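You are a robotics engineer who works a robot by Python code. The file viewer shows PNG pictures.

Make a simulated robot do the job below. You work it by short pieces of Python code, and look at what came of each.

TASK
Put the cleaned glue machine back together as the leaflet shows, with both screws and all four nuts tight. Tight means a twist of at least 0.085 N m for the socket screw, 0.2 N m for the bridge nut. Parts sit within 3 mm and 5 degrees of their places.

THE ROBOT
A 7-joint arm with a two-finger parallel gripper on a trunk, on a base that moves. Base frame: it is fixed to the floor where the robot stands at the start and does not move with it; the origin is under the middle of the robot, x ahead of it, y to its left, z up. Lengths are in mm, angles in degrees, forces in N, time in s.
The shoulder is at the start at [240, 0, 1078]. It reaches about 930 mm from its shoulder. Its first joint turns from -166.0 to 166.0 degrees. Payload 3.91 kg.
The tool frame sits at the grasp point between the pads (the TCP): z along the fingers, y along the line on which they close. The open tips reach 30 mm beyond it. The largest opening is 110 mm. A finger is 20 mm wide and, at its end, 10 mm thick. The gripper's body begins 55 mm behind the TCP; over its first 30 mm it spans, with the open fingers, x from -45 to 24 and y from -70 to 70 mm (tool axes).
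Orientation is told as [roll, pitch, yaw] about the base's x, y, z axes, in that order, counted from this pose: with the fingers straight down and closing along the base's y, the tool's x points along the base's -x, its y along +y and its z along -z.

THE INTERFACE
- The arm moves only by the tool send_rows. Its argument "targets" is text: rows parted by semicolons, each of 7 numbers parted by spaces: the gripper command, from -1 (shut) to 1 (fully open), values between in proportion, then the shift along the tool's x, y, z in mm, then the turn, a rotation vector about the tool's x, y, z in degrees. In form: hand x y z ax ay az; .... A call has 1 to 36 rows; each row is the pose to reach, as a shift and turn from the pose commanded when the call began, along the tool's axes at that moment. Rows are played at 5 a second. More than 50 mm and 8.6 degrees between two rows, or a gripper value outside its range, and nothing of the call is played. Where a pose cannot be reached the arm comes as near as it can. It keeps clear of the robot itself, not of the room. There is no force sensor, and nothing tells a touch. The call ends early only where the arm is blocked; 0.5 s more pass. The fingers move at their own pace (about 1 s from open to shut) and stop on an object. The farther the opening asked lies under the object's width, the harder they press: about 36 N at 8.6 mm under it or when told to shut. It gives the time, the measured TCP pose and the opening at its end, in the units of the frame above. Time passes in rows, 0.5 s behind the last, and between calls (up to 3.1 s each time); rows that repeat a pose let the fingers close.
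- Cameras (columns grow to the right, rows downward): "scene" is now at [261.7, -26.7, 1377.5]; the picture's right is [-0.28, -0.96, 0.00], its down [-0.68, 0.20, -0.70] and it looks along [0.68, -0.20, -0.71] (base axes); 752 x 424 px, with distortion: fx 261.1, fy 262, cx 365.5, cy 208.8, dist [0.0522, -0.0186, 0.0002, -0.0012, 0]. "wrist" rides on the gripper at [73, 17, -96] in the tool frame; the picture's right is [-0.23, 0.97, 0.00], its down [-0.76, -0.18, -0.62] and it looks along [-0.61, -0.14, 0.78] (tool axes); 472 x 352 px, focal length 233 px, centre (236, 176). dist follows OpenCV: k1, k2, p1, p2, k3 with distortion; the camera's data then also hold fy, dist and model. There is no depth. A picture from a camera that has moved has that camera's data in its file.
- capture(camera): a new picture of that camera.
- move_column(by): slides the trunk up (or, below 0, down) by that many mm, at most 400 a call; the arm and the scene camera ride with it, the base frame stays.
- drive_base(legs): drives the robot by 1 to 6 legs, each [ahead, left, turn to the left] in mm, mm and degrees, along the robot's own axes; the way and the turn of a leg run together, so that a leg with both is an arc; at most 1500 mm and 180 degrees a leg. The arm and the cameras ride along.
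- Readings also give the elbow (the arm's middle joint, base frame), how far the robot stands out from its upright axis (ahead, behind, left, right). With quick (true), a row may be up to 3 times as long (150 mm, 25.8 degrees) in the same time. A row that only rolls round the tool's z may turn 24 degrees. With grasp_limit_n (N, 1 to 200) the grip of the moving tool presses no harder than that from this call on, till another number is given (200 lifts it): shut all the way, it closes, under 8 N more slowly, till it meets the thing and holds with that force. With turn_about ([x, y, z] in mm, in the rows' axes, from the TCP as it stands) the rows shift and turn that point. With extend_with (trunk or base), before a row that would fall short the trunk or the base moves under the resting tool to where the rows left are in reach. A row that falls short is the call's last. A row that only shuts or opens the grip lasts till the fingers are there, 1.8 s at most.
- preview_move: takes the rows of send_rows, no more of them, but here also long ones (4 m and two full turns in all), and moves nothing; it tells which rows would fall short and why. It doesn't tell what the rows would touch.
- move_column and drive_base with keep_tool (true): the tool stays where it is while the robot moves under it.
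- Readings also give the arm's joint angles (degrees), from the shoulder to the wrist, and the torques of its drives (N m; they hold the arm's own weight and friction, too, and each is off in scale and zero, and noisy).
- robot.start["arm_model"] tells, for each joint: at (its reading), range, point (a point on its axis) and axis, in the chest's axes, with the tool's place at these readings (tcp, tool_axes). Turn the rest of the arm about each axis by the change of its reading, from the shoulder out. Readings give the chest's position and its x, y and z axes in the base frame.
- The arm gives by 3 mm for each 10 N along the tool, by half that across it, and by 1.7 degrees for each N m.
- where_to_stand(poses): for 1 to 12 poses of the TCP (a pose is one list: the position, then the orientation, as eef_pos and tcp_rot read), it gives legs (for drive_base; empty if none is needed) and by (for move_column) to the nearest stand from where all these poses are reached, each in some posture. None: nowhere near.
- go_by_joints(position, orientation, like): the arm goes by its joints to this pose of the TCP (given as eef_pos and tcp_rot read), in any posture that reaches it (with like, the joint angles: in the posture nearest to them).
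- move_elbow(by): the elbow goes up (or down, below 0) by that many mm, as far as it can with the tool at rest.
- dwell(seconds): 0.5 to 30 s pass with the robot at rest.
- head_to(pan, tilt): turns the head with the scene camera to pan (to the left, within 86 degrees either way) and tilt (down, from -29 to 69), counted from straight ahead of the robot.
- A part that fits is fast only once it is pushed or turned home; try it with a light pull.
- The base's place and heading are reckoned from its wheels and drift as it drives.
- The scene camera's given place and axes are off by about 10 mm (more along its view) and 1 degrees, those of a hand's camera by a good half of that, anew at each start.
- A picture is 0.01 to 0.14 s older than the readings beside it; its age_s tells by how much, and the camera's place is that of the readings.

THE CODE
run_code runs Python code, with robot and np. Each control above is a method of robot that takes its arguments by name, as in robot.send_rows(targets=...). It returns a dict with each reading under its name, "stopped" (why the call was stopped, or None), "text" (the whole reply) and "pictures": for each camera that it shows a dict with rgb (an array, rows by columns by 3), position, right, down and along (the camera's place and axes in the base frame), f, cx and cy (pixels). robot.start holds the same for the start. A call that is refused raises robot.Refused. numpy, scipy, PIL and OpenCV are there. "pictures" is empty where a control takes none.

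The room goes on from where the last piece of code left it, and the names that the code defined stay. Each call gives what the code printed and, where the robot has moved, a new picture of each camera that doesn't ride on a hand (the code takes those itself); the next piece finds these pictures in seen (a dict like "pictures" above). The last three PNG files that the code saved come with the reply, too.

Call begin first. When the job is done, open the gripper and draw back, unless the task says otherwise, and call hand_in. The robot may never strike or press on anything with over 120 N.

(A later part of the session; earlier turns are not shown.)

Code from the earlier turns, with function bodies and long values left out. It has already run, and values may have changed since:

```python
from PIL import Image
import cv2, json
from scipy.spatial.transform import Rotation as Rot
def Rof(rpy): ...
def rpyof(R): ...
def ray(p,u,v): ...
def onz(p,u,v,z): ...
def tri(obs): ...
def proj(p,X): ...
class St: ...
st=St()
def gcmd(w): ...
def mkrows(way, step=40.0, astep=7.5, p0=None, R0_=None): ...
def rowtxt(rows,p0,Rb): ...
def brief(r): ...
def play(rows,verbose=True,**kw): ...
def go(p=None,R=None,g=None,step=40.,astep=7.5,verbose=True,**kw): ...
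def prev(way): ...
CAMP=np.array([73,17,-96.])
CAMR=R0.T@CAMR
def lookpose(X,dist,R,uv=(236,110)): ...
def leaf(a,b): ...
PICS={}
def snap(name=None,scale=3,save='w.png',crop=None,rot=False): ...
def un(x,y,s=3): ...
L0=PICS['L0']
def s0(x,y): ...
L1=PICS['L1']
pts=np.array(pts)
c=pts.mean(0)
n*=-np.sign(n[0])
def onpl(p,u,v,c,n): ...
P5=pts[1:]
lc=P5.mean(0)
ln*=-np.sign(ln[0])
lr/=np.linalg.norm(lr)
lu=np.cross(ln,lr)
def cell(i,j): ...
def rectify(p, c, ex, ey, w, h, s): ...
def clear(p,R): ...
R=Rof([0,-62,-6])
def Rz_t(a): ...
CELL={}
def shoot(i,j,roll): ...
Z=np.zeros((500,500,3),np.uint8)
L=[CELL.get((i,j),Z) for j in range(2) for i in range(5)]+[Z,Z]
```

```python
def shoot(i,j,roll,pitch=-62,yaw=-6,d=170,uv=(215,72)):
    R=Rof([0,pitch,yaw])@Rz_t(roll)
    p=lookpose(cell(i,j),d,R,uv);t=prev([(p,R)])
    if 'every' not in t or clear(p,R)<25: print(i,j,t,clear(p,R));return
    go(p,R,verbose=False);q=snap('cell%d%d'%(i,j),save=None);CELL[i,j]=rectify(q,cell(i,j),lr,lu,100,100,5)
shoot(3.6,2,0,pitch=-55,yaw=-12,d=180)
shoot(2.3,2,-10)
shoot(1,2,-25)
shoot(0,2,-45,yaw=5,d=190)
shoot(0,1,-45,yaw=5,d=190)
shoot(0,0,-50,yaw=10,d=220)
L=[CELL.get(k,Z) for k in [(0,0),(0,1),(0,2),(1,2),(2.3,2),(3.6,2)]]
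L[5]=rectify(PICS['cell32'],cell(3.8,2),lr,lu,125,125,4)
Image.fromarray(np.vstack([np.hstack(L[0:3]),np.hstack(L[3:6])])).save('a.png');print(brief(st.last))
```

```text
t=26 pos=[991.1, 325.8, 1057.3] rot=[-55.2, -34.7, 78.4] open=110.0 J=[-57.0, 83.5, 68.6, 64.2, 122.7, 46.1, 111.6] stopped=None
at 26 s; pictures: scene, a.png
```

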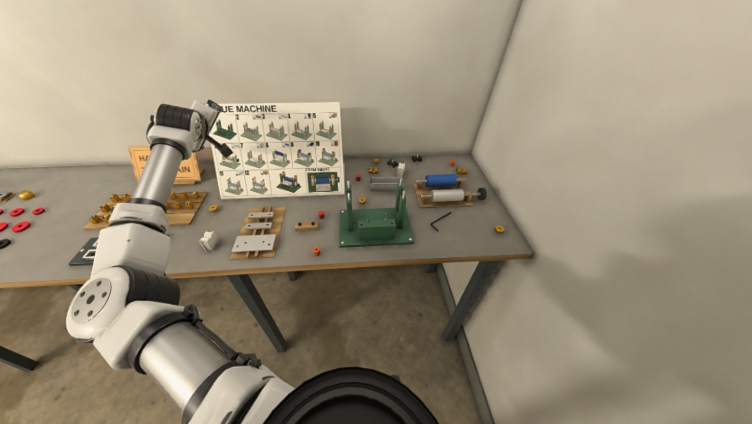

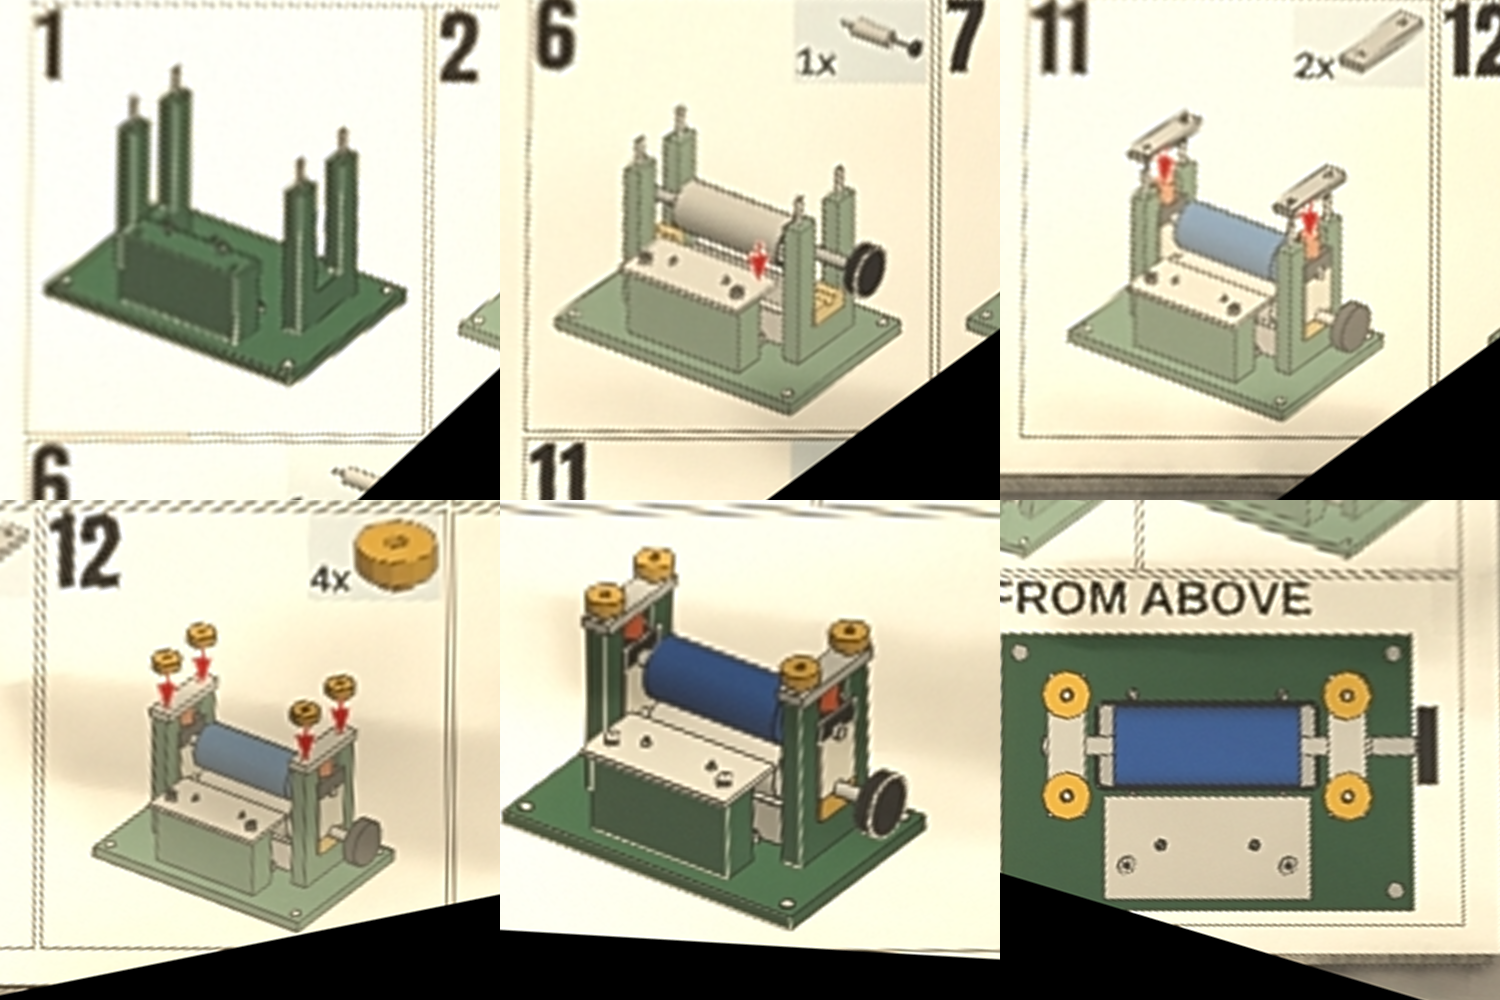

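```python
np.set_printoptions(precision=2,suppress=True,linewidth=160)
def camR(p): return np.array([p['right'],p['down'],p['along']]).T
for k,p in PICS.items():
    Rm=Rof(p['rot'])
    print(k,'cmd',p['cmd_R'].T@(p['position']-p['cmd_p']),np.degrees(Rot.from_matrix(p['cmd_R'].T@camR(p)@CAMR.T).as_rotvec()),'meas',Rm.T@(p['position']-p['eef']),np.degrees(Rot.from_matrix(Rm.T@camR(p)@CAMR.T).as_rotvec()))
r=robot.dwell(seconds=1);print(r['text']);r=robot.dwell(seconds=1);print(r['text'])
for i in range(3):
    q=robot.capture(camera='wrist');print(q.keys(),q['pictures']['wrist']['position'],q['pictures']['wrist']['along'].tolist())
import time
```

```text
L0 cmd [ 73.36  17.41 -98.16] [ 0.12 -0.21 -0.14] meas [ 70.9   16.96 -97.48] [-0.21 -0.11 -0.07]
L1 cmd [ 74.24  16.08 -97.57] [-0.23  0.12 -0.15] meas [ 72.61  18.04 -96.03] [ 0.08 -0.08  0.07]
cell40 cmd [ 72.26  15.39 -97.55] [ 0.07  0.08 -0.04] meas [ 71.23  17.45 -96.87] [-0.02 -0.12 -0.09]
cell30 cmd [ 71.11  15.43 -97.35] [ 0.03 -0.05  0.06] meas [ 70.74  16.34 -97.22] [-0.06 -0.25  0.01]
cell20 cmd [ 72.93  15.28 -97.4 ] [-0.1  -0.05 -0.35] meas [ 73.65  16.16 -95.72] [-0.14 -0.01 -0.21]
cell10 cmd [ 73.82  16.42 -96.2 ] [ 0.23 -0.15 -0.23] meas [ 71.49  16.11 -96.69] [-0.06 -0.   -0.13]
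cell11 cmd [ 74.42  14.74 -96.91] [ 0.13 -0.29 -0.25] meas [ 72.19  16.24 -96.76] [ 0.03 -0.1  -0.1 ]
cell21 cmd [ 72.61  16.25 -97.29] [-0.06 -0.15  0.03] meas [ 70.49  16.57 -97.14] [-0.02 -0.1  -0.13]
cell31 cmd [ 73.49  15.83 -97.08] [ 0.01 -0.17 -0.3 ] meas [ 72.72  18.85 -95.66] [-0.05 -0.07 -0.02]
cell41 cmd [ 73.08  14.35 -95.2 ] [-0.01 -0.22 -0.23] meas [ 71.82  15.59 -94.97] [-0.07 -0.12  0.  ]
cell32 cmd [ 76.03  15.63 -95.46] [-0.12 -0.25 -0.08] meas [ 73.74  16.66 -95.53] [-0.02 -0.15 -0.08]
cell22 cmd [ 74.05  16.78 -95.66] [ 0.01 -0.18 -0.16] meas [ 72.23  17.33 -95.39] [ 0.17  0.06 -0.08]
cell12 cmd [ 73.3   16.18 -95.92] [ 0.19 -0.07  0.06] meas [ 73.78  17.23 -95.51] [-0.1  -0.11 -0.07]
cell02 cmd [ 74.41  16.76 -97.36] [-0.03 -0.31 -0.02] meas [ 72.23  16.47 -98.07] [-0.01 -0.12  0.04]
cell01 cmd [ 73.1   15.78 -97.15] [ 0.11 -0.2  -0.16] meas [ 72.21  16.67 -96.91] [ 0.16 -0.13 -0.06]
cell00 cmd [ 73.84  17.19 -96.65] [-0.12 -0.08  0.19] meas [ 73.56  17.14 -95.17] [-0.14 -0.08  0.05]
t: 27.3
eef_pos: [991.3, 325.4, 1057.5]
tcp_rot: [-55.2, -35.0, 78.3]
opening: 110.0
joint angles: [-57.0, 83.5, 68.6, 64.2, 122.7, 46.0, 111.7]
joint torques: [-0.45, 17.76, -9.34, 2.51, 0.2, -1.23, -0.01]
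elbow: [462.9, 282.1, 1062.1]
trunk travel left (down, up): [-605.0, 77.0]
robot x, y, heading: [1.1, -0.3, 0.1]
stands out: [1050.0, 340.0, 375.0, 340.0]
chest position: [141.4, -0.5, 1089.1]
chest axes: [[1.0, 0.0, 0.0], [0.0, 1.0, 0.0], [0.0, 0.0, 1.0]]
head pan, tilt: [-10.1, 44.9]
t: 28.3
eef_pos: [991.3, 325.5, 1057.5]
tcp_rot: [-55.2, -35.0, 78.3]
opening: 110.0
joint angles: [-57.0, 83.5, 68.6, 64.2, 122.7, 46.0, 111.7]
joint torques: [-0.29, 17.88, -9.45, 2.48, 0.25, -1.26, 0.07]
elbow: [462.9, 282.1, 1062.1]
trunk travel left (down, up): [-605.0, 77.0]
robot x, y, heading: [1.1, -0.3, 0.1]
stands out: [1050.0, 340.0, 375.0, 340.0]
chest position: [141.4, -0.5, 1089.1]
chest axes: [[1.0, 0.0, 0.0], [0.0, 1.0, 0.0], [0.0, 0.0, 1.0]]
head pan, tilt: [-10.1, 44.9]
dict_keys(['stopped', 'text', 'taken', 'pictures']) [ 888.3  261.6 1048.6] [0.8471, 0.5262, 0.0748]
dict_keys(['stopped', 'text', 'taken', 'pictures']) [ 888.3  261.6 1048.6] [0.8471, 0.5262, 0.0748]
dict_keys(['stopped', 'text', 'taken', 'pictures']) [ 888.3  261.6 1048.6] [0.8471, 0.5262, 0.0748]
at 28 s; pictures: scene
```

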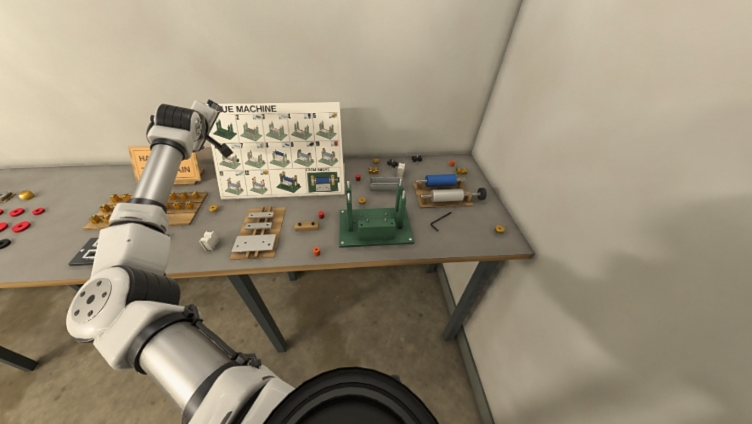

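```python
AM=robot.start['arm_model']
Q0=np.array(AM['at']);QR=np.array(AM['range']);JP=np.array(AM['point']);JA=np.array(AM['axis']);JA/=np.linalg.norm(JA,axis=1)[:,None]
TA=Rot.from_matrix(np.array(AM['tool_axes']).T).as_matrix()
def fk(q,full=False):
    R=np.eye(3);t=np.zeros(3);ps=[];ax=[]
    for i in range(7):
        ps.append(R@JP[i]+t);ax.append(R@JA[i])
        Ri=Rot.from_rotvec(JA[i]*np.radians(q[i]-Q0[i])).as_matrix()
        t=t+R@(JP[i]-Ri@JP[i]);R=R@Ri
    p=R@np.array(AM['tcp'])+t
    return (p,R@TA,np.array(ps),np.array(ax)) if full else (p,R@TA)
def chest(r=None):
    r=r or st.last
    return np.array(r['chest position']),np.array(r['chest axes']).T
def fkw(r):
    c,A=chest(r);p,R=fk(r['joint angles']);return c+A@p,A@R
print(fkw(r)[0],rpyof(fkw(r)[1]),r['eef_pos'],r['tcp_rot'])
def ik(p,R,q,c=None,A=None,it=60):
    if c is None: c,A=chest()
    p=A.T@(np.array(p)-c);R=A.T@R;q=np.array(q,float)
    for k in range(it):
        pp,RR,ps,ax=fk(q,True)
        e=np.r_[p-pp,200*Rot.from_matrix(R@RR.T).as_rotvec()]
        if np.linalg.norm(e)<0.05: break
        J=np.vstack([np.cross(ax,pp-ps).T,200*ax.T])
        dq=np.degrees(J.T@np.linalg.solve(J@J.T+25*np.eye(6),e));m=np.abs(dq).max()
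        q=np.clip(q+dq*min(1,15/m),QR[:,0],QR[:,1])
    return q,np.linalg.norm(e)
go(st.p+np.array([-150,-80,20]))
go([760,60,1080],Rof([0,-10,-6.5]))
print(np.linalg.norm(JP[3]-JP[1]),np.linalg.norm(JP[5]-JP[3]))
snap('o0',rot=True);
```

```text
[ 992.94  325.48 1055.61] [-55.2  -34.82  78.4 ] [991.3, 325.5, 1057.5] [-55.2, -35.0, 78.3]
t=30 pos=[842.1, 246.5, 1076.5] rot=[-55.3, -34.4, 78.5] open=110.0 J=[-76.5, 78.6, 68.4, 107.7, 132.3, 63.4, 91.0] stopped=None err [-0.27  0.11 -0.16]
t=33 pos=[758.1, 59.8, 1079.3] rot=[-0.1, -9.9, -6.7] open=110.0 J=[-58.1, 102.2, 71.8, 98.2, 80.8, 97.8, 143.7] stopped=None err [-1.9 -0.2 -0.7]
361.7436385066087 361.73175144020746
at 33 s; pictures: scene, w.png
```

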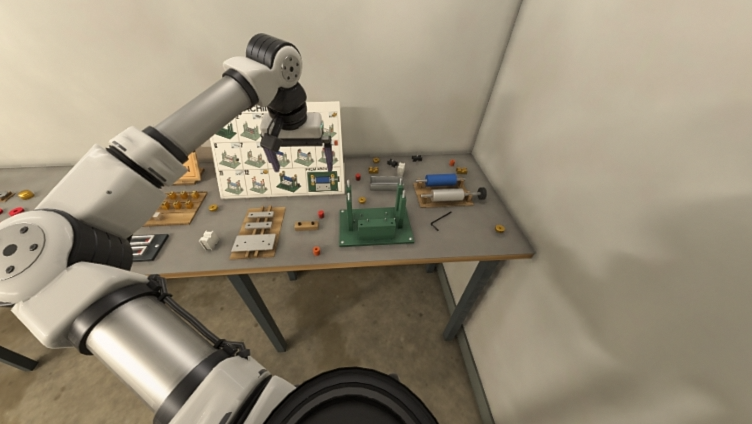

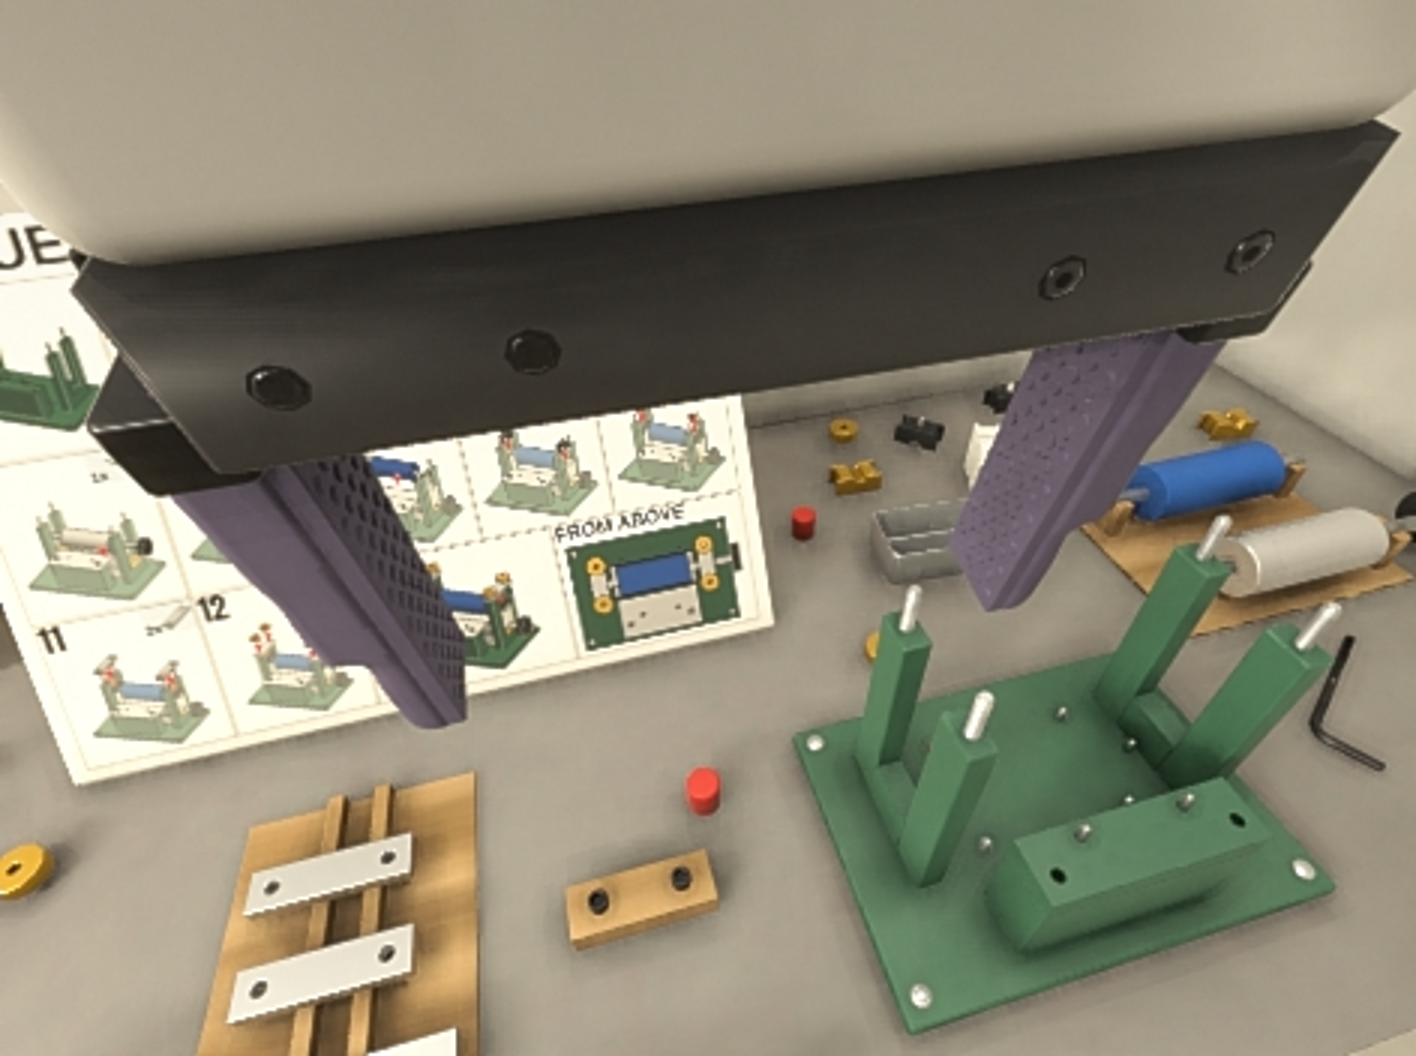

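```python
go([660,60,1100],Rof([0,-15,-6.5]))
q=np.array(st.last['joint angles']);q2=q.copy();q2[4]-=180;q2[5]*=-1;q2[6]-=180
print(q2,fk(q)[0],fk(q2)[0])
try:
    r=robot.go_by_joints(position=st.p.tolist(),orientation=rpyof(st.R).tolist(),like=q2.tolist());st.last=r;print(r['text'])
except robot.Refused as e: print('refused',e)
```

```text
t=34 pos=[658.5, 58.6, 1100.4] rot=[0.2, -15.2, -6.6] open=110.0 J=[-71.0, 100.4, 62.3, 119.4, 77.8, 97.8, 134.5] stopped=None err [-1.5 -1.4  0.4]
[ -71.   100.4   62.3  119.4 -102.2  -97.8  -45.5] [518.37  58.94   8.16] [518.39  59.07   8.17]
t: 39.2
eef_pos: [660.1, 60.1, 1099.9]
tcp_rot: [-0.2, -15.1, -6.2]
opening: 110.0
joint angles: [-70.0, 98.6, 61.3, 118.8, -101.3, -99.8, -45.9]
joint torques: [0.22, 11.25, -8.65, -2.72, 0.11, 0.15, 0.02]
elbow: [394.1, 323.3, 1163.6]
trunk travel left (down, up): [-605.0, 77.0]
robot x, y, heading: [1.1, -0.3, 0.1]
stands out: [690.0, 340.0, 390.0, 340.0]
chest position: [139.2, -0.2, 1091.3]
chest axes: [[1.0, 0.0, 0.0002], [0.0, 1.0, -0.0001], [-0.0002, 0.0001, 1.0]]
head pan, tilt: [-10.1, 44.9]
at 39 s; pictures: scene
```

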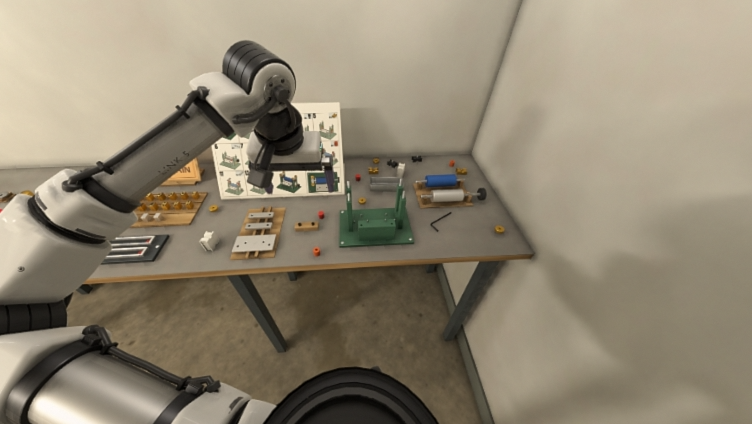

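```python
def sync(r):
    st.last=r; st.p=np.array(r['eef_pos'],float); st.R=Rof(r['tcp_rot'])
r=robot.move_column(by=50);sync(r)
r=robot.drive_base(legs=[[215,-85,0]]);sync(r);print(r['text'])
r=robot.head_to(pan=-8,tilt=50);sync(r)
```

```text
t: 42.5
eef_pos: [881.5, -27.6, 1149.4]
tcp_rot: [-0.2, -15.0, -6.3]
opening: 110.0
joint angles: [-69.6, 98.3, 60.8, 118.5, -101.3, -100.5, -45.9]
joint torques: [-0.32, 10.53, -8.67, -2.19, 0.21, 0.22, 0.04]
elbow: [613.5, 233.2, 1207.2]
trunk travel left (down, up): [-653.0, 29.0]
robot x, y, heading: [223.5, -90.2, -0.0]
stands out: [690.0, 340.0, 389.0, 340.0]
chest position: [361.6, -86.9, 1137.9]
chest axes: [[1.0, -0.0004, 0.0003], [0.0004, 1.0, -0.0001], [-0.0003, 0.0001, 1.0]]
head pan, tilt: [-10.1, 44.9]
at 44 s; pictures: scene
```

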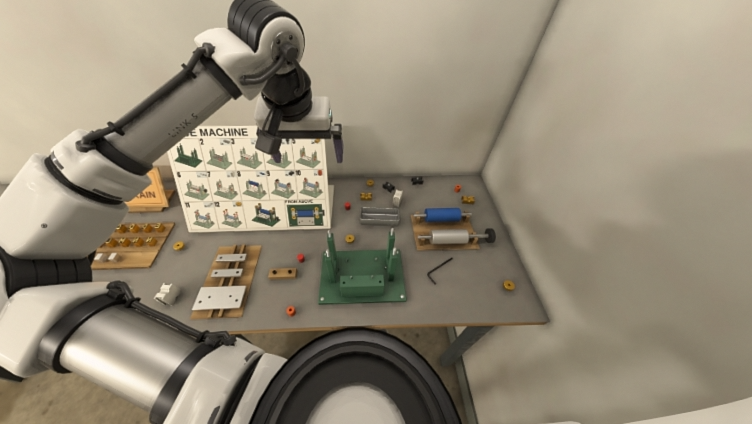

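```python
LOG=[]
_play=play
def play(rows,verbose=True,**kw):
    r=_play(rows,verbose,**kw);LOG.append((st.p.copy(),st.R.copy(),np.array(r['eef_pos']),Rof(r['tcp_rot']),r['joint angles'],r['joint torques'],r['chest position']));return r
def mosaic(names,fn='a.png',scale=1.6,cols=2,rot=True,h=200):
    L=[]
    for n in names:
        a=PICS[n]['rgb'][:h]
        if rot:a=a[::-1,::-1]
        L.append(cv2.resize(a,None,fx=scale,fy=scale,interpolation=cv2.INTER_CUBIC))
    while len(L)%cols: L.append(L[0]*0)
    Image.fromarray(np.vstack([np.hstack(L[i:i+cols]) for i in range(0,len(L),cols)])).save(fn)
MC=np.array([815,-145,800.])
names=[]
for i,(rpy,d) in enumerate([([0,0,-6],340),([0,0,-50],340),([0,0,-96],340),([0,0,40],340),([0,0,84],340),([0,-20,-6],350)]):
    R=Rof(rpy);p=lookpose(MC,d,R,(225,75));t=prev([(p,R)]);print(p,t[:100])
    if 'every' in t:
        go(p,R);robot.dwell(seconds=0.5);snap('c%d'%i,save=None);names.append('c%d'%i)
mosaic(names)
```

```text
[ 807.75 -126.38 1032.09] every row is in reach
t=45 pos=[807.6, -124.3, 1032.3] rot=[-0.1, 0.1, -6.1] open=110.0 J=[-60.9, 99.1, 76.6, 131.3, -105.8, -94.0, -65.8] stopped=None err [-0.15  2.08  0.21]
[ 822.72 -126.57 1032.09] every row is in reach
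t=47 pos=[824.2, -126.5, 1032.0] rot=[-0.5, 0.2, -50.2] open=110.0 J=[-58.4, 94.2, 75.8, 128.4, -102.7, -98.4, -21.3] stopped=None err [ 1.48  0.07 -0.09]
[ 833.62 -137.75 1032.09] every row is in reach
t=50 pos=[834.5, -138.1, 1032.6] rot=[-0.2, -0.1, -96.2] open=110.0 J=[-55.6, 94.3, 75.5, 126.2, -102.3, -99.2, 24.1] stopped=None err [ 0.88 -0.35  0.51]
[ 796.57 -137.28 1032.09] every row is in reach
t=54 pos=[798.0, -139.0, 1031.1] rot=[0.2, 0.1, 40.2] open=110.0 J=[-61.1, 107.5, 79.1, 132.6, -110.3, -86.1, -112.6] stopped=None err [ 1.43 -1.72 -0.99]
[ 796.38 -152.25 1032.09] every row is in reach
t=57 pos=[796.6, -152.9, 1031.8] rot=[0.2, 0.0, 84.1] open=110.0 J=[-59.1, 109.9, 80.5, 132.3, -111.3, -83.6, -157.7] stopped=None err [ 0.22 -0.65 -0.29]
[ 723.92 -116.54 1023.2 ] would fall short: row 1 (row 1: joint 4 at its end (1 is at the shoulder); short by 36.0 mm and 39.0
at 57 s; pictures: scene, a.png
```

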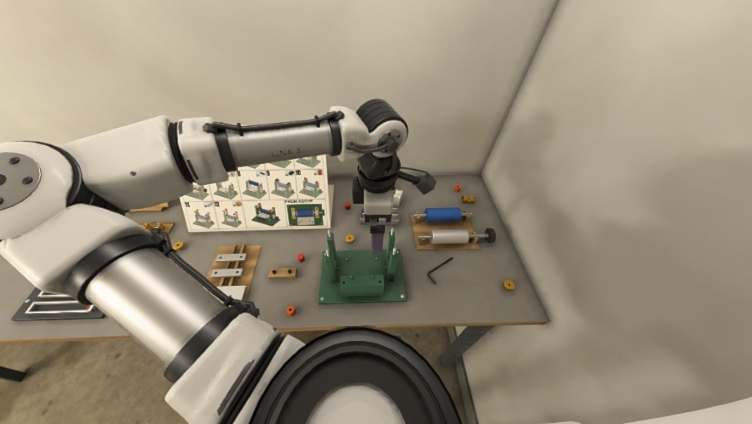

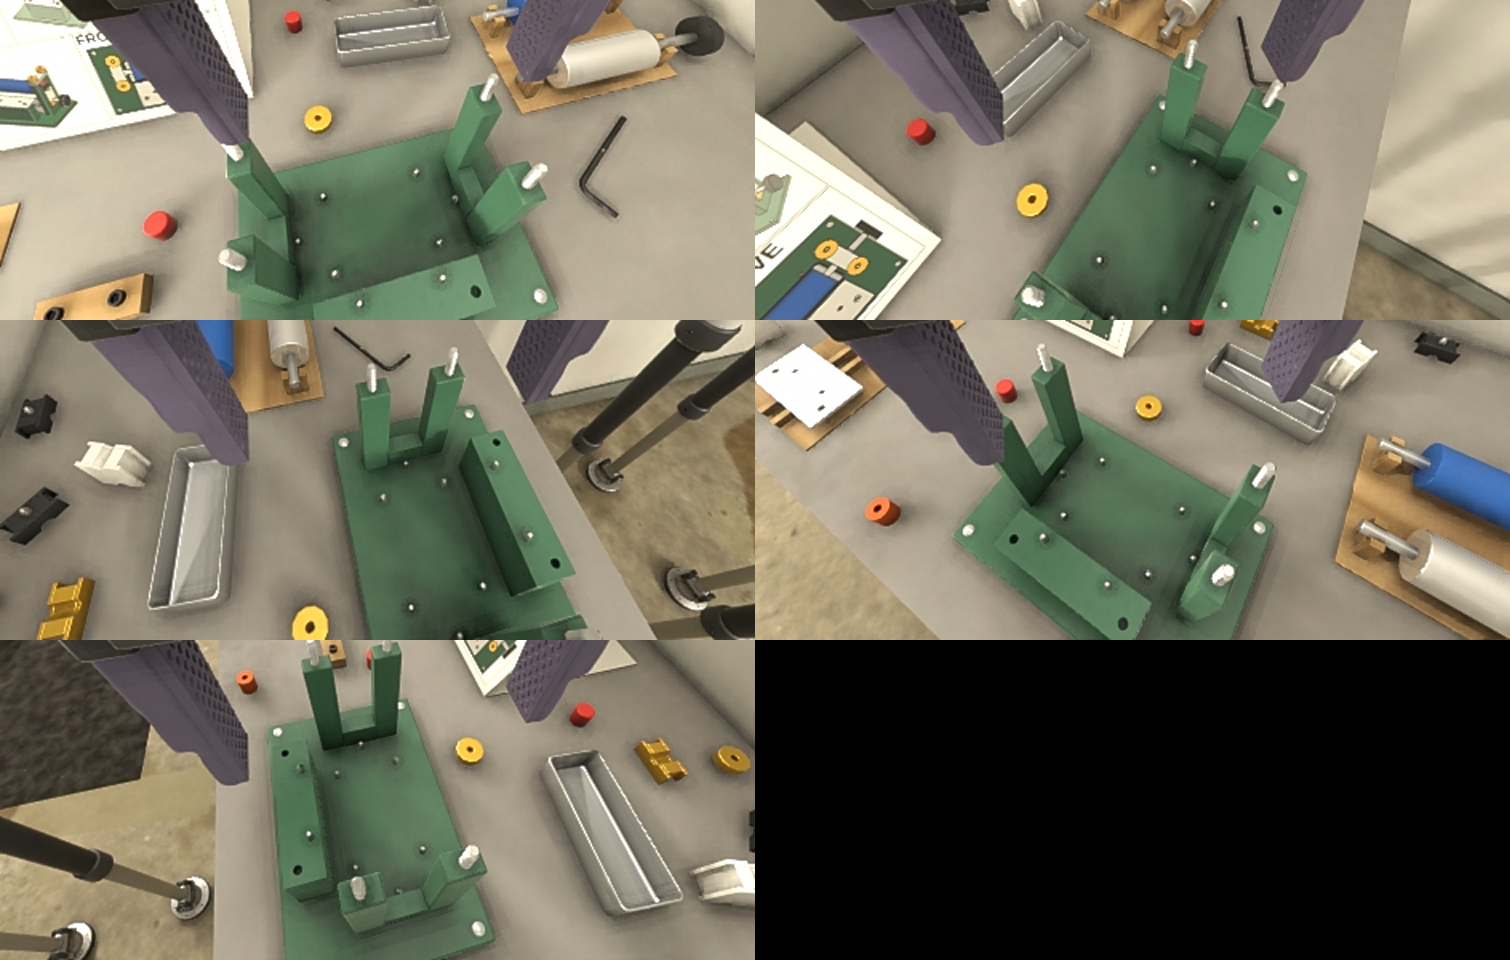

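```python
def mo(x,y,s=1.6,h=200): return (472-x/s-.5,h-y/s-.5)
obs={'holeR':[('c0',475,291),('c1',522,210),('c2',496,122),('c3',368,303),('c4',297,230)],
'holeL':[('c2',555,243),('c3',258,219),('c4',285,113)],
'boltFR':[('c0',540,296),('c1',538,175),('c2',469,93)],
'boltBR':[('c1',406,104),('c2',343,122),('c3',505,207),('c4',478,289)],
'boltFL':[('c3',213,210),('c4',277,92)],
'studFR':[('c0',541,169),('c1',521,86),('c2',454,31),('c3',470,252),('c4',358,244)],
'studBR':[('c0',493,78),('c1',438,43),('c2',372,50),('c3',513,148),('c4',472,211)],
'studFL':[('c0',225,257),('c1',275,296)],
'dowR':[('c0',443,278),('c1',501,222),('c2',497,143),('c3',353,265),('c4',309,194)],
'dowL':[('c0',359,303),('c1',469,304),('c2',530,215),('c3',288,217),('c4',300,128)],
'nut':[('c0',318,118),('c1',277,199),('c2',310,307),('c3',393,86),('c4',469,109)],
'cornFR':[('c0',556,305),('c1',551,170),('c2',475,84)],
'blkFR':[('c0',495,305),('c1',535,202),('c2',502,111),('c4',288,256)],
'blkBR':[('c0',479,256),('c1',502,186),('c2',470,119),('c3',397,282),('c4',327,240)],
}
RP={}
for k,o in obs.items():
    X,e=tri([(PICS[n],*mo(x,y)) for n,x,y in o]);RP[k]=X;print(k,X,e)
names=[]
for i,(rpy,d,X) in enumerate([([20,0,84],330,[800,-145,800]),([-20,0,-6],330,[790,-100,800]),([20,0,-6],330,[790,-190,800]),([0,12,-6],320,[780,-145,800]),([0,-15,-80],340,[800,-100,800]),([0,0,-130],340,[810,-120,800])]):
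    R=Rof(rpy);p=lookpose(X,d,R,(225,75));t=prev([(p,R)]);print(p,t[:100])
    if 'every' in t:
        go(p,R);robot.dwell(seconds=0.5);snap('d%d'%i,save=None);names.append('d%d'%i)
mosaic(names)
```

```text
holeR [ 737.62 -158.53  873.23] [1.62, 3.05, 4.54, 3.76, 5.18]
holeL [746.57 -75.91 872.79] [5.1, 3.34, 3.99]
boltFR [ 718.62 -209.34  822.89] [1.96, 1.05, 2.7]
boltBR [ 842.2  -222.49  820.14] [1.39, 5.22, 3.66, 4.2]
boltFL [740.66 -22.32 818.1 ] [2.47, 2.47]
studFR [ 769.81 -192.16  953.05] [1.71, 2.41, 4.13, 2.91, 5.67]
studBR [ 821.15 -196.85  953.75] [1.63, 2.35, 5.19, 2.9, 5.0]
studFL [806.85 -50.04 948.71] [24.68, 24.68]
dowR [ 749.27 -142.55  880.93] [2.03, 3.05, 5.4, 4.04, 5.95]
dowL [753.65 -94.72 879.27] [1.74, 2.96, 5.01, 3.21, 5.48]
nut [899.37 -99.6  821.74] [2.71, 2.4, 4.82, 3.17, 5.41]
cornFR [ 711.68 -213.83  829.78] [1.88, 1.7, 3.45]
blkFR [ 728.03 -167.13  869.04] [1.51, 1.65, 6.01, 6.63]
blkBR [ 753.19 -169.14  870.04] [2.83, 3.72, 5.16, 4.09, 5.67]
[ 859.31 -158.01 1014.75] every row is in reach
t=58 pos=[859.6, -158.3, 1015.0] rot=[20.3, 0.0, 84.0] open=110.0 J=[-45.5, 105.3, 90.7, 108.2, -121.2, -96.1, -146.0] stopped=None err [ 0.29 -0.29  0.25]
[ 792.89   -7.99 1003.3 ] every row is in reach
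t=62 pos=[793.8, -8.2, 1003.6] rot=[-20.4, 0.2, -6.2] open=110.0 J=[-85.6, 79.9, 74.9, 128.7, -108.0, -95.7, -39.3] stopped=None err [ 0.91 -0.21  0.3 ]
[ 776.99 -249.31 1014.75] every row is in reach
t=64 pos=[777.5, -248.0, 1015.6] rot=[20.2, 0.2, -6.1] open=110.0 J=[-27.6, 107.1, 87.0, 125.6, -106.3, -102.7, -91.5] stopped=None err [0.51 1.31 0.85]
[ 821.44 -133.55 1009.04] every row is in reach
t=66 pos=[821.9, -134.1, 1010.1] rot=[-0.1, 12.2, -6.0] open=110.0 J=[-54.7, 98.2, 83.3, 121.8, -111.4, -96.8, -62.6] stopped=None err [ 0.46 -0.55  1.06]
[ 805.53  -29.05 1021.81] every row is in reach
t=69 pos=[806.2, -30.0, 1021.3] rot=[-0.1, -14.9, -80.0] open=110.0 J=[-80.1, 78.7, 71.0, 131.4, -101.5, -98.6, 27.9] stopped=None err [ 0.67 -0.95 -0.51]
[ 829.49 -124.4  1032.09] every row is in reach
t=71 pos=[829.5, -126.0, 1032.6] rot=[0.0, 0.0, -130.2] open=110.0 J=[-58.2, 92.7, 76.6, 128.0, -100.5, -98.8, 59.1] stopped=None err [ 0.01 -1.6   0.51]
at 72 s; pictures: scene, a.png
```

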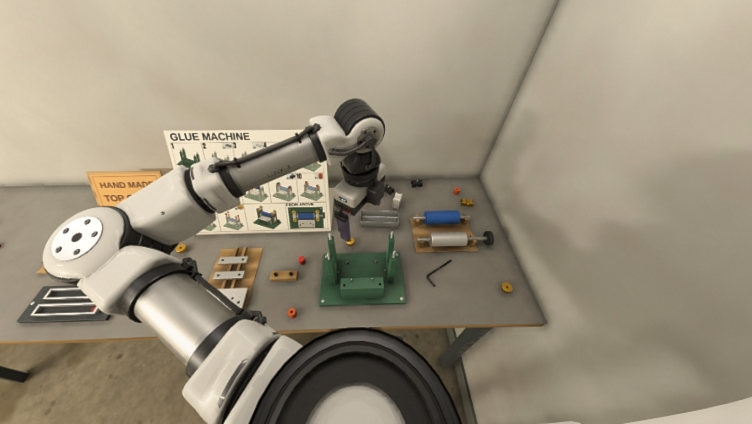

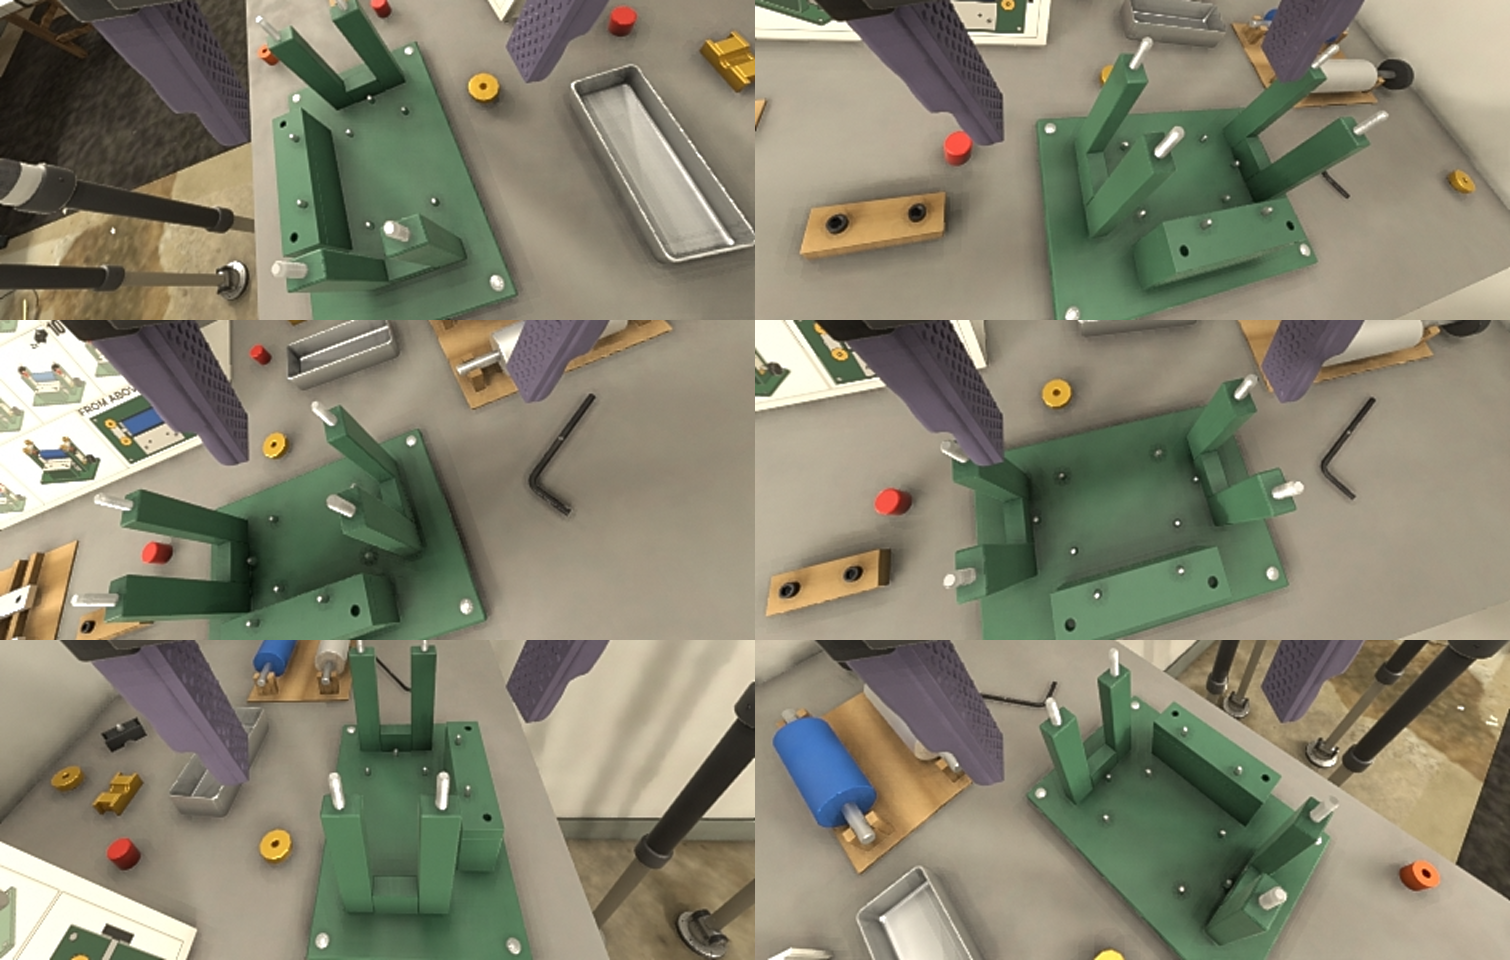

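```python
from scipy.optimize import least_squares
more={'holeR':[('d0',294,237),('d1',535,225),('d2',355,290),('d3',458,261),('d4',468,88),('d5',420,74)],
'holeL':[('d0',283,124),('d1',429,250),('d3',315,304),('d4',487,177),('d5',511,138)],
'boltFR':[('d1',549,250),('d2',466,286),('d3',517,253),('d5',380,65)],
'boltBR':[('d0',496,283),('d2',411,120),('d4',350,90),('d5',285,153)],
'boltFL':[('d0',296,98),('d1',317,314),('d4',514,305)],
'boltBL':[('c4',401,66),('d0',408,50),('d1',294,128),('d4',321,301)],
'nut':[('d0',483,86),('d2',274,124),('d3',301,72),('d4',275,205)],
'studFR':[('d0',279,270),('d1',629,115),('d2',333,180),('d3',542,167),('d5',360,12)],
'studBR':[('d0',392,228),('d1',580,48),('d2',315,85),('d3',497,59),('d5',297,63)],
'studFL':[('d0',259,19),('d1',424,131),('d2',75,281),('d3',195,262),('d4',442,136),('d5',579,161)],
'studBL':[('d1',394,41),('d2',97,178),('d4',334,136),('d5',522,254),('c3',286,27)],
}
obs['studFL']=[('c0',225,257)]
for k,v in more.items(): obs[k]=obs.get(k,[])+v
keys=[k for k in obs if k not in('cornFR','blkFR','blkBR')]
def camof(p,he,Rt=None,pt=None):
    Rt=p['cmd_R'] if Rt is None else Rt; pt=p['cmd_p'] if pt is None else pt
    Rc=Rt@Rot.from_rotvec(np.radians(he[3:6])).as_matrix()@CAMR0
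    return dict(position=pt+Rt@he[:3],right=Rc[:,0],down=Rc[:,1],along=Rc[:,2],f=he[6],cx=236-.5,cy=176-.5,rgb=p['rgb'])
CAMR0=Rot.from_matrix(CAMR).as_matrix()
def res(x):
    he=x[:7];P=x[7:].reshape(-1,3);o=[]
    for k,X in zip(keys,P):
        for n,a,b in obs[k]: o+=list(proj(camof(PICS[n],he),X)[0]-mo(a,b))
    return np.r_[o,(he[6]-232.7)/0.5]
x0=np.r_[73,17,-96,0,0,0,232.7,np.concatenate([tri([(PICS[n],*mo(x,y)) for n,x,y in obs[k]])[0] for k in keys])]
s=least_squares(res,x0,loss='soft_l1')
print(s.x[:7],np.sqrt(np.mean(s.fun**2)),np.sqrt(np.diag(np.linalg.inv(s.jac.T@s.jac)))[:7])
for k,X in zip(keys,s.x[7:].reshape(-1,3)): print(k,X);RP[k]=X
HE=s.x[:7].copy()
print(np.mean([l[2]-l[0] for l in LOG],0),np.std([l[2]-l[0] for l in LOG],0),np.mean([np.degrees(Rot.from_matrix(l[3]@l[1].T).as_rotvec()) for l in LOG],0))
```

```text
[  74.64   22.35 -105.39   -0.17    0.3    -0.03  232.8 ] 0.5234915923810054 [1.   0.74 2.62 0.13 0.18 0.19 0.5 ]
holeR [ 733.93 -157.11  867.26]
holeL [741.57 -70.36 867.64]
boltFR [ 715.61 -213.3   808.8 ]
boltBR [ 843.86 -224.96  809.35]
boltFL [733.6  -12.43 810.43]
studFR [ 767.98 -192.62  952.16]
studBR [ 822.47 -197.03  952.57]
studFL [781.19 -41.57 953.88]
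dowR [ 746.14 -140.36  875.39]
dowL [750.65 -89.77 874.36]
nut [904.98 -94.28 812.63]
boltBL [861.69 -23.37 810.34]
studBL [835.71 -47.09 953.84]
[ 0.61 -0.26  0.17] [0.51 1.07 0.57] [-0.03  0.21 -0.06]
at 72 s; pictures: none, as the robot has not moved
```

```python
open('/workdir/runs/start0/vis.py','w').write('''
import numpy as np, cv2
from scipy.spatial.transform import Rotation as Rot
from scipy.ndimage import map_coordinates, gaussian_filter
from scipy.optimize import least_squares
from PIL import Image
def T6(v):
    T=np.eye(4);T[:3,:3]=Rot.from_rotvec(np.radians(v[3:6])).as_matrix();T[:3,3]=v[:3];return T
def TT(p,R):
    T=np.eye(4);T[:3,:3]=R;T[:3,3]=p;return T
def v6(T): return np.r_[T[:3,3],np.degrees(Rot.from_matrix(T[:3,:3]).as_rotvec())]
def ap(T,X): return np.asarray(X,float)@T[:3,:3].T+T[:3,3]
inv=np.linalg.inv
F=232.7;CX=235.5;CY=175.5
def pj(Tc,X,f=None):
    c=(np.asarray(X,float)-Tc[:3,3])@Tc[:3,:3];f=f or F
    return np.stack([CX+f*c[...,0]/c[...,2],CY+f*c[...,1]/c[...,2]],-1)
def rayc(Tc,u,v):
    d=Tc[:3,:3]@np.array([(u-CX)/F,(v-CY)/F,1]);return Tc[:3,3],d/np.linalg.norm(d)
def onZ(Tc,u,v,z):
    o,d=rayc(Tc,u,v);return o+d*(z-o[2])/d[2]
def triT(obs):
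    A=np.zeros((3,3));b=np.zeros(3);rs=[]
    for T,u,v in obs:
        o,d=rayc(T,u,v);M=np.eye(3)-np.outer(d,d);A+=M;b+=M@o;rs.append((M,o))
    X=np.linalg.solve(A,b);return X,[round(float(np.linalg.norm(M@(X-o))),2) for M,o in rs]
# primitives: ('box',lo,hi,T,n) ('cyl',p0,p1,r,T,n) ('ring',c,axis,r,T,n) ('line',a,b,T,n)
I4=np.eye(4)
def box(x0,x1,y0,y1,z0,z1,T=I4,n=8,edges=True,skip=()): return dict(k='box',lo=np.array([min(x0,x1),min(y0,y1),min(z0,z1)],float),hi=np.array([max(x0,x1),max(y0,y1),max(z0,z1)],float),T=T,n=n,edges=edges,skip=skip)
def cyl(a,b,r,T=I4,n=6,edges=True,caps=(1,1),nr=16): return dict(k='cyl',a=np.array(a,float),b=np.array(b,float),r=r,T=T,n=n,edges=edges,caps=caps,nr=nr)
def ring(c,r,ax=(0,0,1),T=I4,n=12): return dict(k='ring',c=np.array(c,float),ax=np.array(ax,float),r=r,T=T,n=n,edges=True)
def line(a,b,T=I4,n=6): return dict(k='line',a=np.array(a,float),b=np.array(b,float),T=T,n=n,edges=True)
def place(M,T,edges=None):
    return [dict(m,T=T@m['T'],edges=m['edges'] and (True if edges is None else edges)) for m in M]
def _basis(ax):
    e=np.array([1.,0,0]) if abs(ax[0])<.9 else np.array([0,1.,0]);u=e-ax*(e@ax);u/=np.linalg.norm(u);return u,np.cross(ax,u)
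def _ring(c,ax,r,n):
    u,v=_basis(ax);t=(np.arange(n)+.5)*2*np.pi/n;cs,sn=np.cos(t)[:,None],np.sin(t)[:,None]
    return c+r*(cs*u+sn*v),-sn*u+cs*v
def samples(M,o,dense=1):
    P=[];D=[];ID=[]
    for im,m in enumerate(M):
        if not m['edges']: continue
        T=m['T'];n=m['n']*dense;t=((np.arange(n)+.5)/n)[:,None];ps=[];ds=[]
        if dense==1: t=.06+.88*t
        if m['k']=='box':
            lo,hi=m['lo'],m['hi']
            for a in range(3):
                b,c=(a+1)%3,(a+2)%3;e=np.eye(3)[a]
                for i in (0,1):
                    for j in (0,1):
                        if ('xyz'[b]+str(i)) in m['skip'] or ('xyz'[c]+str(j)) in m['skip']: continue
                        s=lo.copy();s[b]=(lo,hi)[i][b];s[c]=(lo,hi)[j][c]
                        ps.append(s+t*e*(hi[a]-lo[a]));ds.append(np.tile(e,(n,1)))
        elif m['k']=='cyl':
            a,b,r=m['a'],m['b'],m['r'];ax=(b-a)/np.linalg.norm(b-a);ol=T[:3,:3].T@(o-T[:3,3])
            w=ol-a;w=w-ax*(w@ax);d=np.linalg.norm(w);w/=d;cs=min(r/d,1);sn=np.sqrt(1-cs*cs);x=np.cross(ax,w)
            if n:
              for s in(1,-1): ps.append(a+r*(cs*w+s*sn*x)+t*(b-a));ds.append(np.tile(ax,(n,1)))
            for c,use in zip((a,b),m['caps']):
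                if use: p,dd=_ring(c,ax,r,m['nr']*dense);ps.append(p);ds.append(dd)
        elif m['k']=='ring':
            p,dd=_ring(m['c'],m['ax'],m['r'],n);ps.append(p);ds.append(dd)
        else:
            e=m['b']-m['a'];ps.append(m['a']+t*e);ds.append(np.tile(e/np.linalg.norm(e),(n,1)))
        if not ps: continue
        ps=np.vstack(ps);P.append(ap(T,ps));D.append(np.vstack(ds)@T[:3,:3].T);ID.append(np.full(len(ps),im))
    return np.vstack(P),np.vstack(D),np.concatenate(ID)
def hidden(M,o,P,eps=0.15):
    H=np.zeros(len(P),bool)
    for m in M:
        T=m['T'];ol=T[:3,:3].T@(o-T[:3,3]);d=(P-o)@T[:3,:3]
        with np.errstate(all='ignore'):
            if m['k']=='box':
                t0=(m['lo']+eps-ol)/d;t1=(m['hi']-eps-ol)/d
                a=np.minimum(t0,t1).max(1);b=np.maximum(t0,t1).min(1);H|=(a<b)&(a<1)&(b>0)
            elif m['k']=='cyl':
                L=np.linalg.norm(m['b']-m['a']);ax=(m['b']-m['a'])/L;w=ol-m['a'];wz=w@ax;dz=d@ax
                wp=w-ax*wz;dp=d-dz[:,None]*ax;A=(dp*dp).sum(1);B=dp@wp;C=wp@wp-(m['r']-eps)**2;q=B*B-A*C
                s=np.sqrt(np.maximum(q,0));t0=(eps-wz)/dz;t1=(L-eps-wz)/dz
                a=np.maximum((-B-s)/A,np.minimum(t0,t1));b=np.minimum((-B+s)/A,np.maximum(t0,t1));H|=(q>0)&(a<b)&(a<1)&(b>0)
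    return H
def gmask(rgb):
    a=cv2.GaussianBlur(rgb,(0,0),0.8).astype(float);r,g,b=a[...,0],a[...,1],a[...,2]
    m=((b>g*1.04+1)&(r>g*1.03+1)&(b<r*1.5)).astype(np.uint8)
    m=cv2.morphologyEx(m,cv2.MORPH_OPEN,np.ones((3,3)));m=cv2.morphologyEx(m,cv2.MORPH_CLOSE,np.ones((7,7)))
    V,U=np.mgrid[:352,:472];m[V>243-(U-63)*48/337.-3]=1;m[(U>383)&(V>184)]=1
    return cv2.dilate(m,np.ones((5,5)))>0
def prep(p):
    if 'sm' not in p:
        p['sm']=[gaussian_filter(p['rgb'][...,c].astype(np.float32),0.6) for c in range(3)];p['mask']=gmask(p['rgb'])
    return p
def match(p,Tc,M,rng=2.5,thr=5,mask=True):
    prep(p);o=Tc[:3,3];P,D,ID=samples(M,o);uv=pj(Tc,P);t=pj(Tc,P+.1*D)-uv;t/=np.linalg.norm(t,axis=1)[:,None]+1e-12;N=np.stack([-t[:,1],t[:,0]],1)
    ok=((P-o)@Tc[:3,2]>10)&(uv[:,0]>3)&(uv[:,0]<468)&(uv[:,1]>2)&(uv[:,1]<348)&~hidden(M,o,P)
    ii=np.where(ok)[0]
    if mask: ii=ii[~p['mask'][uv[ii,1].round().astype(int),uv[ii,0].round().astype(int)]]
    s=np.arange(-rng-.75,rng+.76,.25);G=0
    for c in range(3):
        v=0
        for k in(-.8,0,.8):
            Q=uv[ii,None]+s[None,:,None]*N[ii,None]+k*t[ii,None];v=v+map_coordinates(p['sm'][c],[Q[...,1],Q[...,0]],order=1,mode='nearest')/3
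        G=G+(v[:,4:]-v[:,:-4])**2
    G=np.sqrt(G/3);s=s[2:-2]
    pk=np.zeros_like(G);pk[:,1:-1]=G[:,1:-1]*((G[:,1:-1]>=G[:,2:])&(G[:,1:-1]>=G[:,:-2]))
    j=(pk*np.exp(-.5*(s/(rng*.8))**2)).argmax(1);a=np.arange(len(ii));g=pk[a,j];good=g>thr
    w=np.maximum(G-.7*g[:,None],0)*(np.abs(s[None]-s[j][:,None])<=1.0);off=(w*s).sum(1)/(w.sum(1)+1e-9)
    ii,off,g=ii[good],off[good],g[good]
    return dict(i=ii,N=N[ii],q=uv[ii]+off[:,None]*N[ii],w=np.minimum(1,g/18.),id=ID[ii])
def eres(Tc,M,m,f=None,P=None):
    if P is None: P=samples(M,Tc[:3,3])[0]
    return ((pj(Tc,P[m['i']],f)-m['q'])*m['N']).sum(1)*m['w']
def draw(p,Tc,M,s=4,crop=None,rot=True,pts=(),col=(255,0,255),gain=1.,gam=1.,dense=4,grid=0):
    x0,y0,x1,y1=crop or (0,0,472,230);x0=max(0,int(x0));y0=max(0,int(y0));x1=min(472,int(x1));y1=min(352,int(y1))
    a=cv2.resize(p['rgb'][y0:y1,x0:x1],None,fx=s,fy=s,interpolation=cv2.INTER_CUBIC)
    if gain!=1 or gam!=1: a=np.clip(255*(a/255.)**gam*gain,0,255).astype(np.uint8)
    if M:
        P,D,ID=samples(M,Tc[:3,3],dense);P=P[~hidden(M,Tc[:3,3],P)&((P-Tc[:3,3])@Tc[:3,2]>10)]
        for u,v in (pj(Tc,P)-[x0,y0]+.5)*s-.5:
            if abs(u)<1e4 and abs(v)<1e4: cv2.circle(a,(int(round(u*8)),int(round(v*8))),7,col,-1,cv2.LINE_AA,3)
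    for X in pts:
        u,v=((pj(Tc,X) if len(X)==3 else np.array(X))-[x0,y0]+.5)*s-.5;cv2.drawMarker(a,(int(round(u)),int(round(v))),(0,255,255),cv2.MARKER_CROSS,13,1)
    if rot: a=a[::-1,::-1].copy()
    if grid:
        H,W=a.shape[:2]
        for u in range((x0//grid+1)*grid,x1,grid):
            x=int((u-x0+.5)*s);x=W-1-x if rot else x;cv2.line(a,(x,0),(x,8),(255,255,0),1);cv2.putText(a,str(u),(x-12,20),0,.42,(255,255,0),1,cv2.LINE_AA)
        for v in range((y0//grid+1)*grid,y1,grid):
            y=int((v-y0+.5)*s);y=H-1-y if rot else y;cv2.line(a,(0,y),(8,y),(255,255,0),1);cv2.putText(a,str(v),(10,y+4),0,.42,(255,255,0),1,cv2.LINE_AA)
    return a
def tile(L,cols,fn='a.png'):
    H=max(a.shape[0] for a in L);W=max(a.shape[1] for a in L);rows=-(-len(L)//cols);o=np.zeros((H*rows,W*cols,3),np.uint8)
    for i,a in enumerate(L): o[i//cols*H:i//cols*H+a.shape[0],i%cols*W:i%cols*W+a.shape[1]]=a
    Image.fromarray(o).save(fn)
''')
exec(open('/workdir/runs/start0/vis.py').read())
TCAM=TT(HE[:3],Rot.from_rotvec(np.radians(HE[3:6])).as_matrix()@CAMR0)
def Tcmd(p): return TT(p['cmd_p'],p['cmd_R'])
def Tc_(n):
    p=PICS[n];return p['T']@TCAM if 'T' in p else Tcmd(p)@TCAM
MP=dict(bx0=-88,bx1=62,by=111,px=27.3,py=76,hx=9,hy=9,zt=126,zs=25,sy=9,kx0=-75,kx1=-47,ky=52,zb=60,holex=-64.3,holey=43.5,holer=2.6,sr=3,boltx0=-77.7,boltx1=51.3,bolty=101,boltr=4)
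def frame(m):
    M=[box(m['bx0'],m['bx1'],-m['by'],m['by'],-8,0,n=16,skip=('z0',)),box(m['kx0'],m['kx1'],-m['ky'],m['ky'],0,m['zb'],n=10,skip=('z0',))]
    for sy in(1,-1):
        for sx in(1,-1):
            x,y=sx*m['px'],sy*m['py']
            M+=[box(x-m['hx'],x+m['hx'],y-m['hy'],y+m['hy'],0,m['zt'],n=8,skip=('z0',)),cyl((x,y,m['zt']),(x,y,m['zt']+16),m['sr'],caps=(0,0),n=4)]
        M+=[box(-m['px']+m['hx'],m['px']-m['hx'],sy*m['py']-m['sy'],sy*m['py']+m['sy'],0,m['zs'],n=5,skip=('z0',)),ring((m['holex'],sy*m['holey'],m['zb']),m['holer'])]
        M+=[ring((m['boltx0'],sy*m['bolty'],1),m['boltr']),ring((m['boltx1'],sy*m['bolty'],1),m['boltr'])]
    return M
TM=T6([801.8,-119.6,807.5,0,0,-5.0])
M=place(frame(MP),TM)
tile([draw(PICS[n],Tc_(n),M,4,c) for n,c in [('d1',(70,0,320,200)),('d4',(130,0,380,200))]],2)
```

```text
at 72 s; pictures: a.png
```

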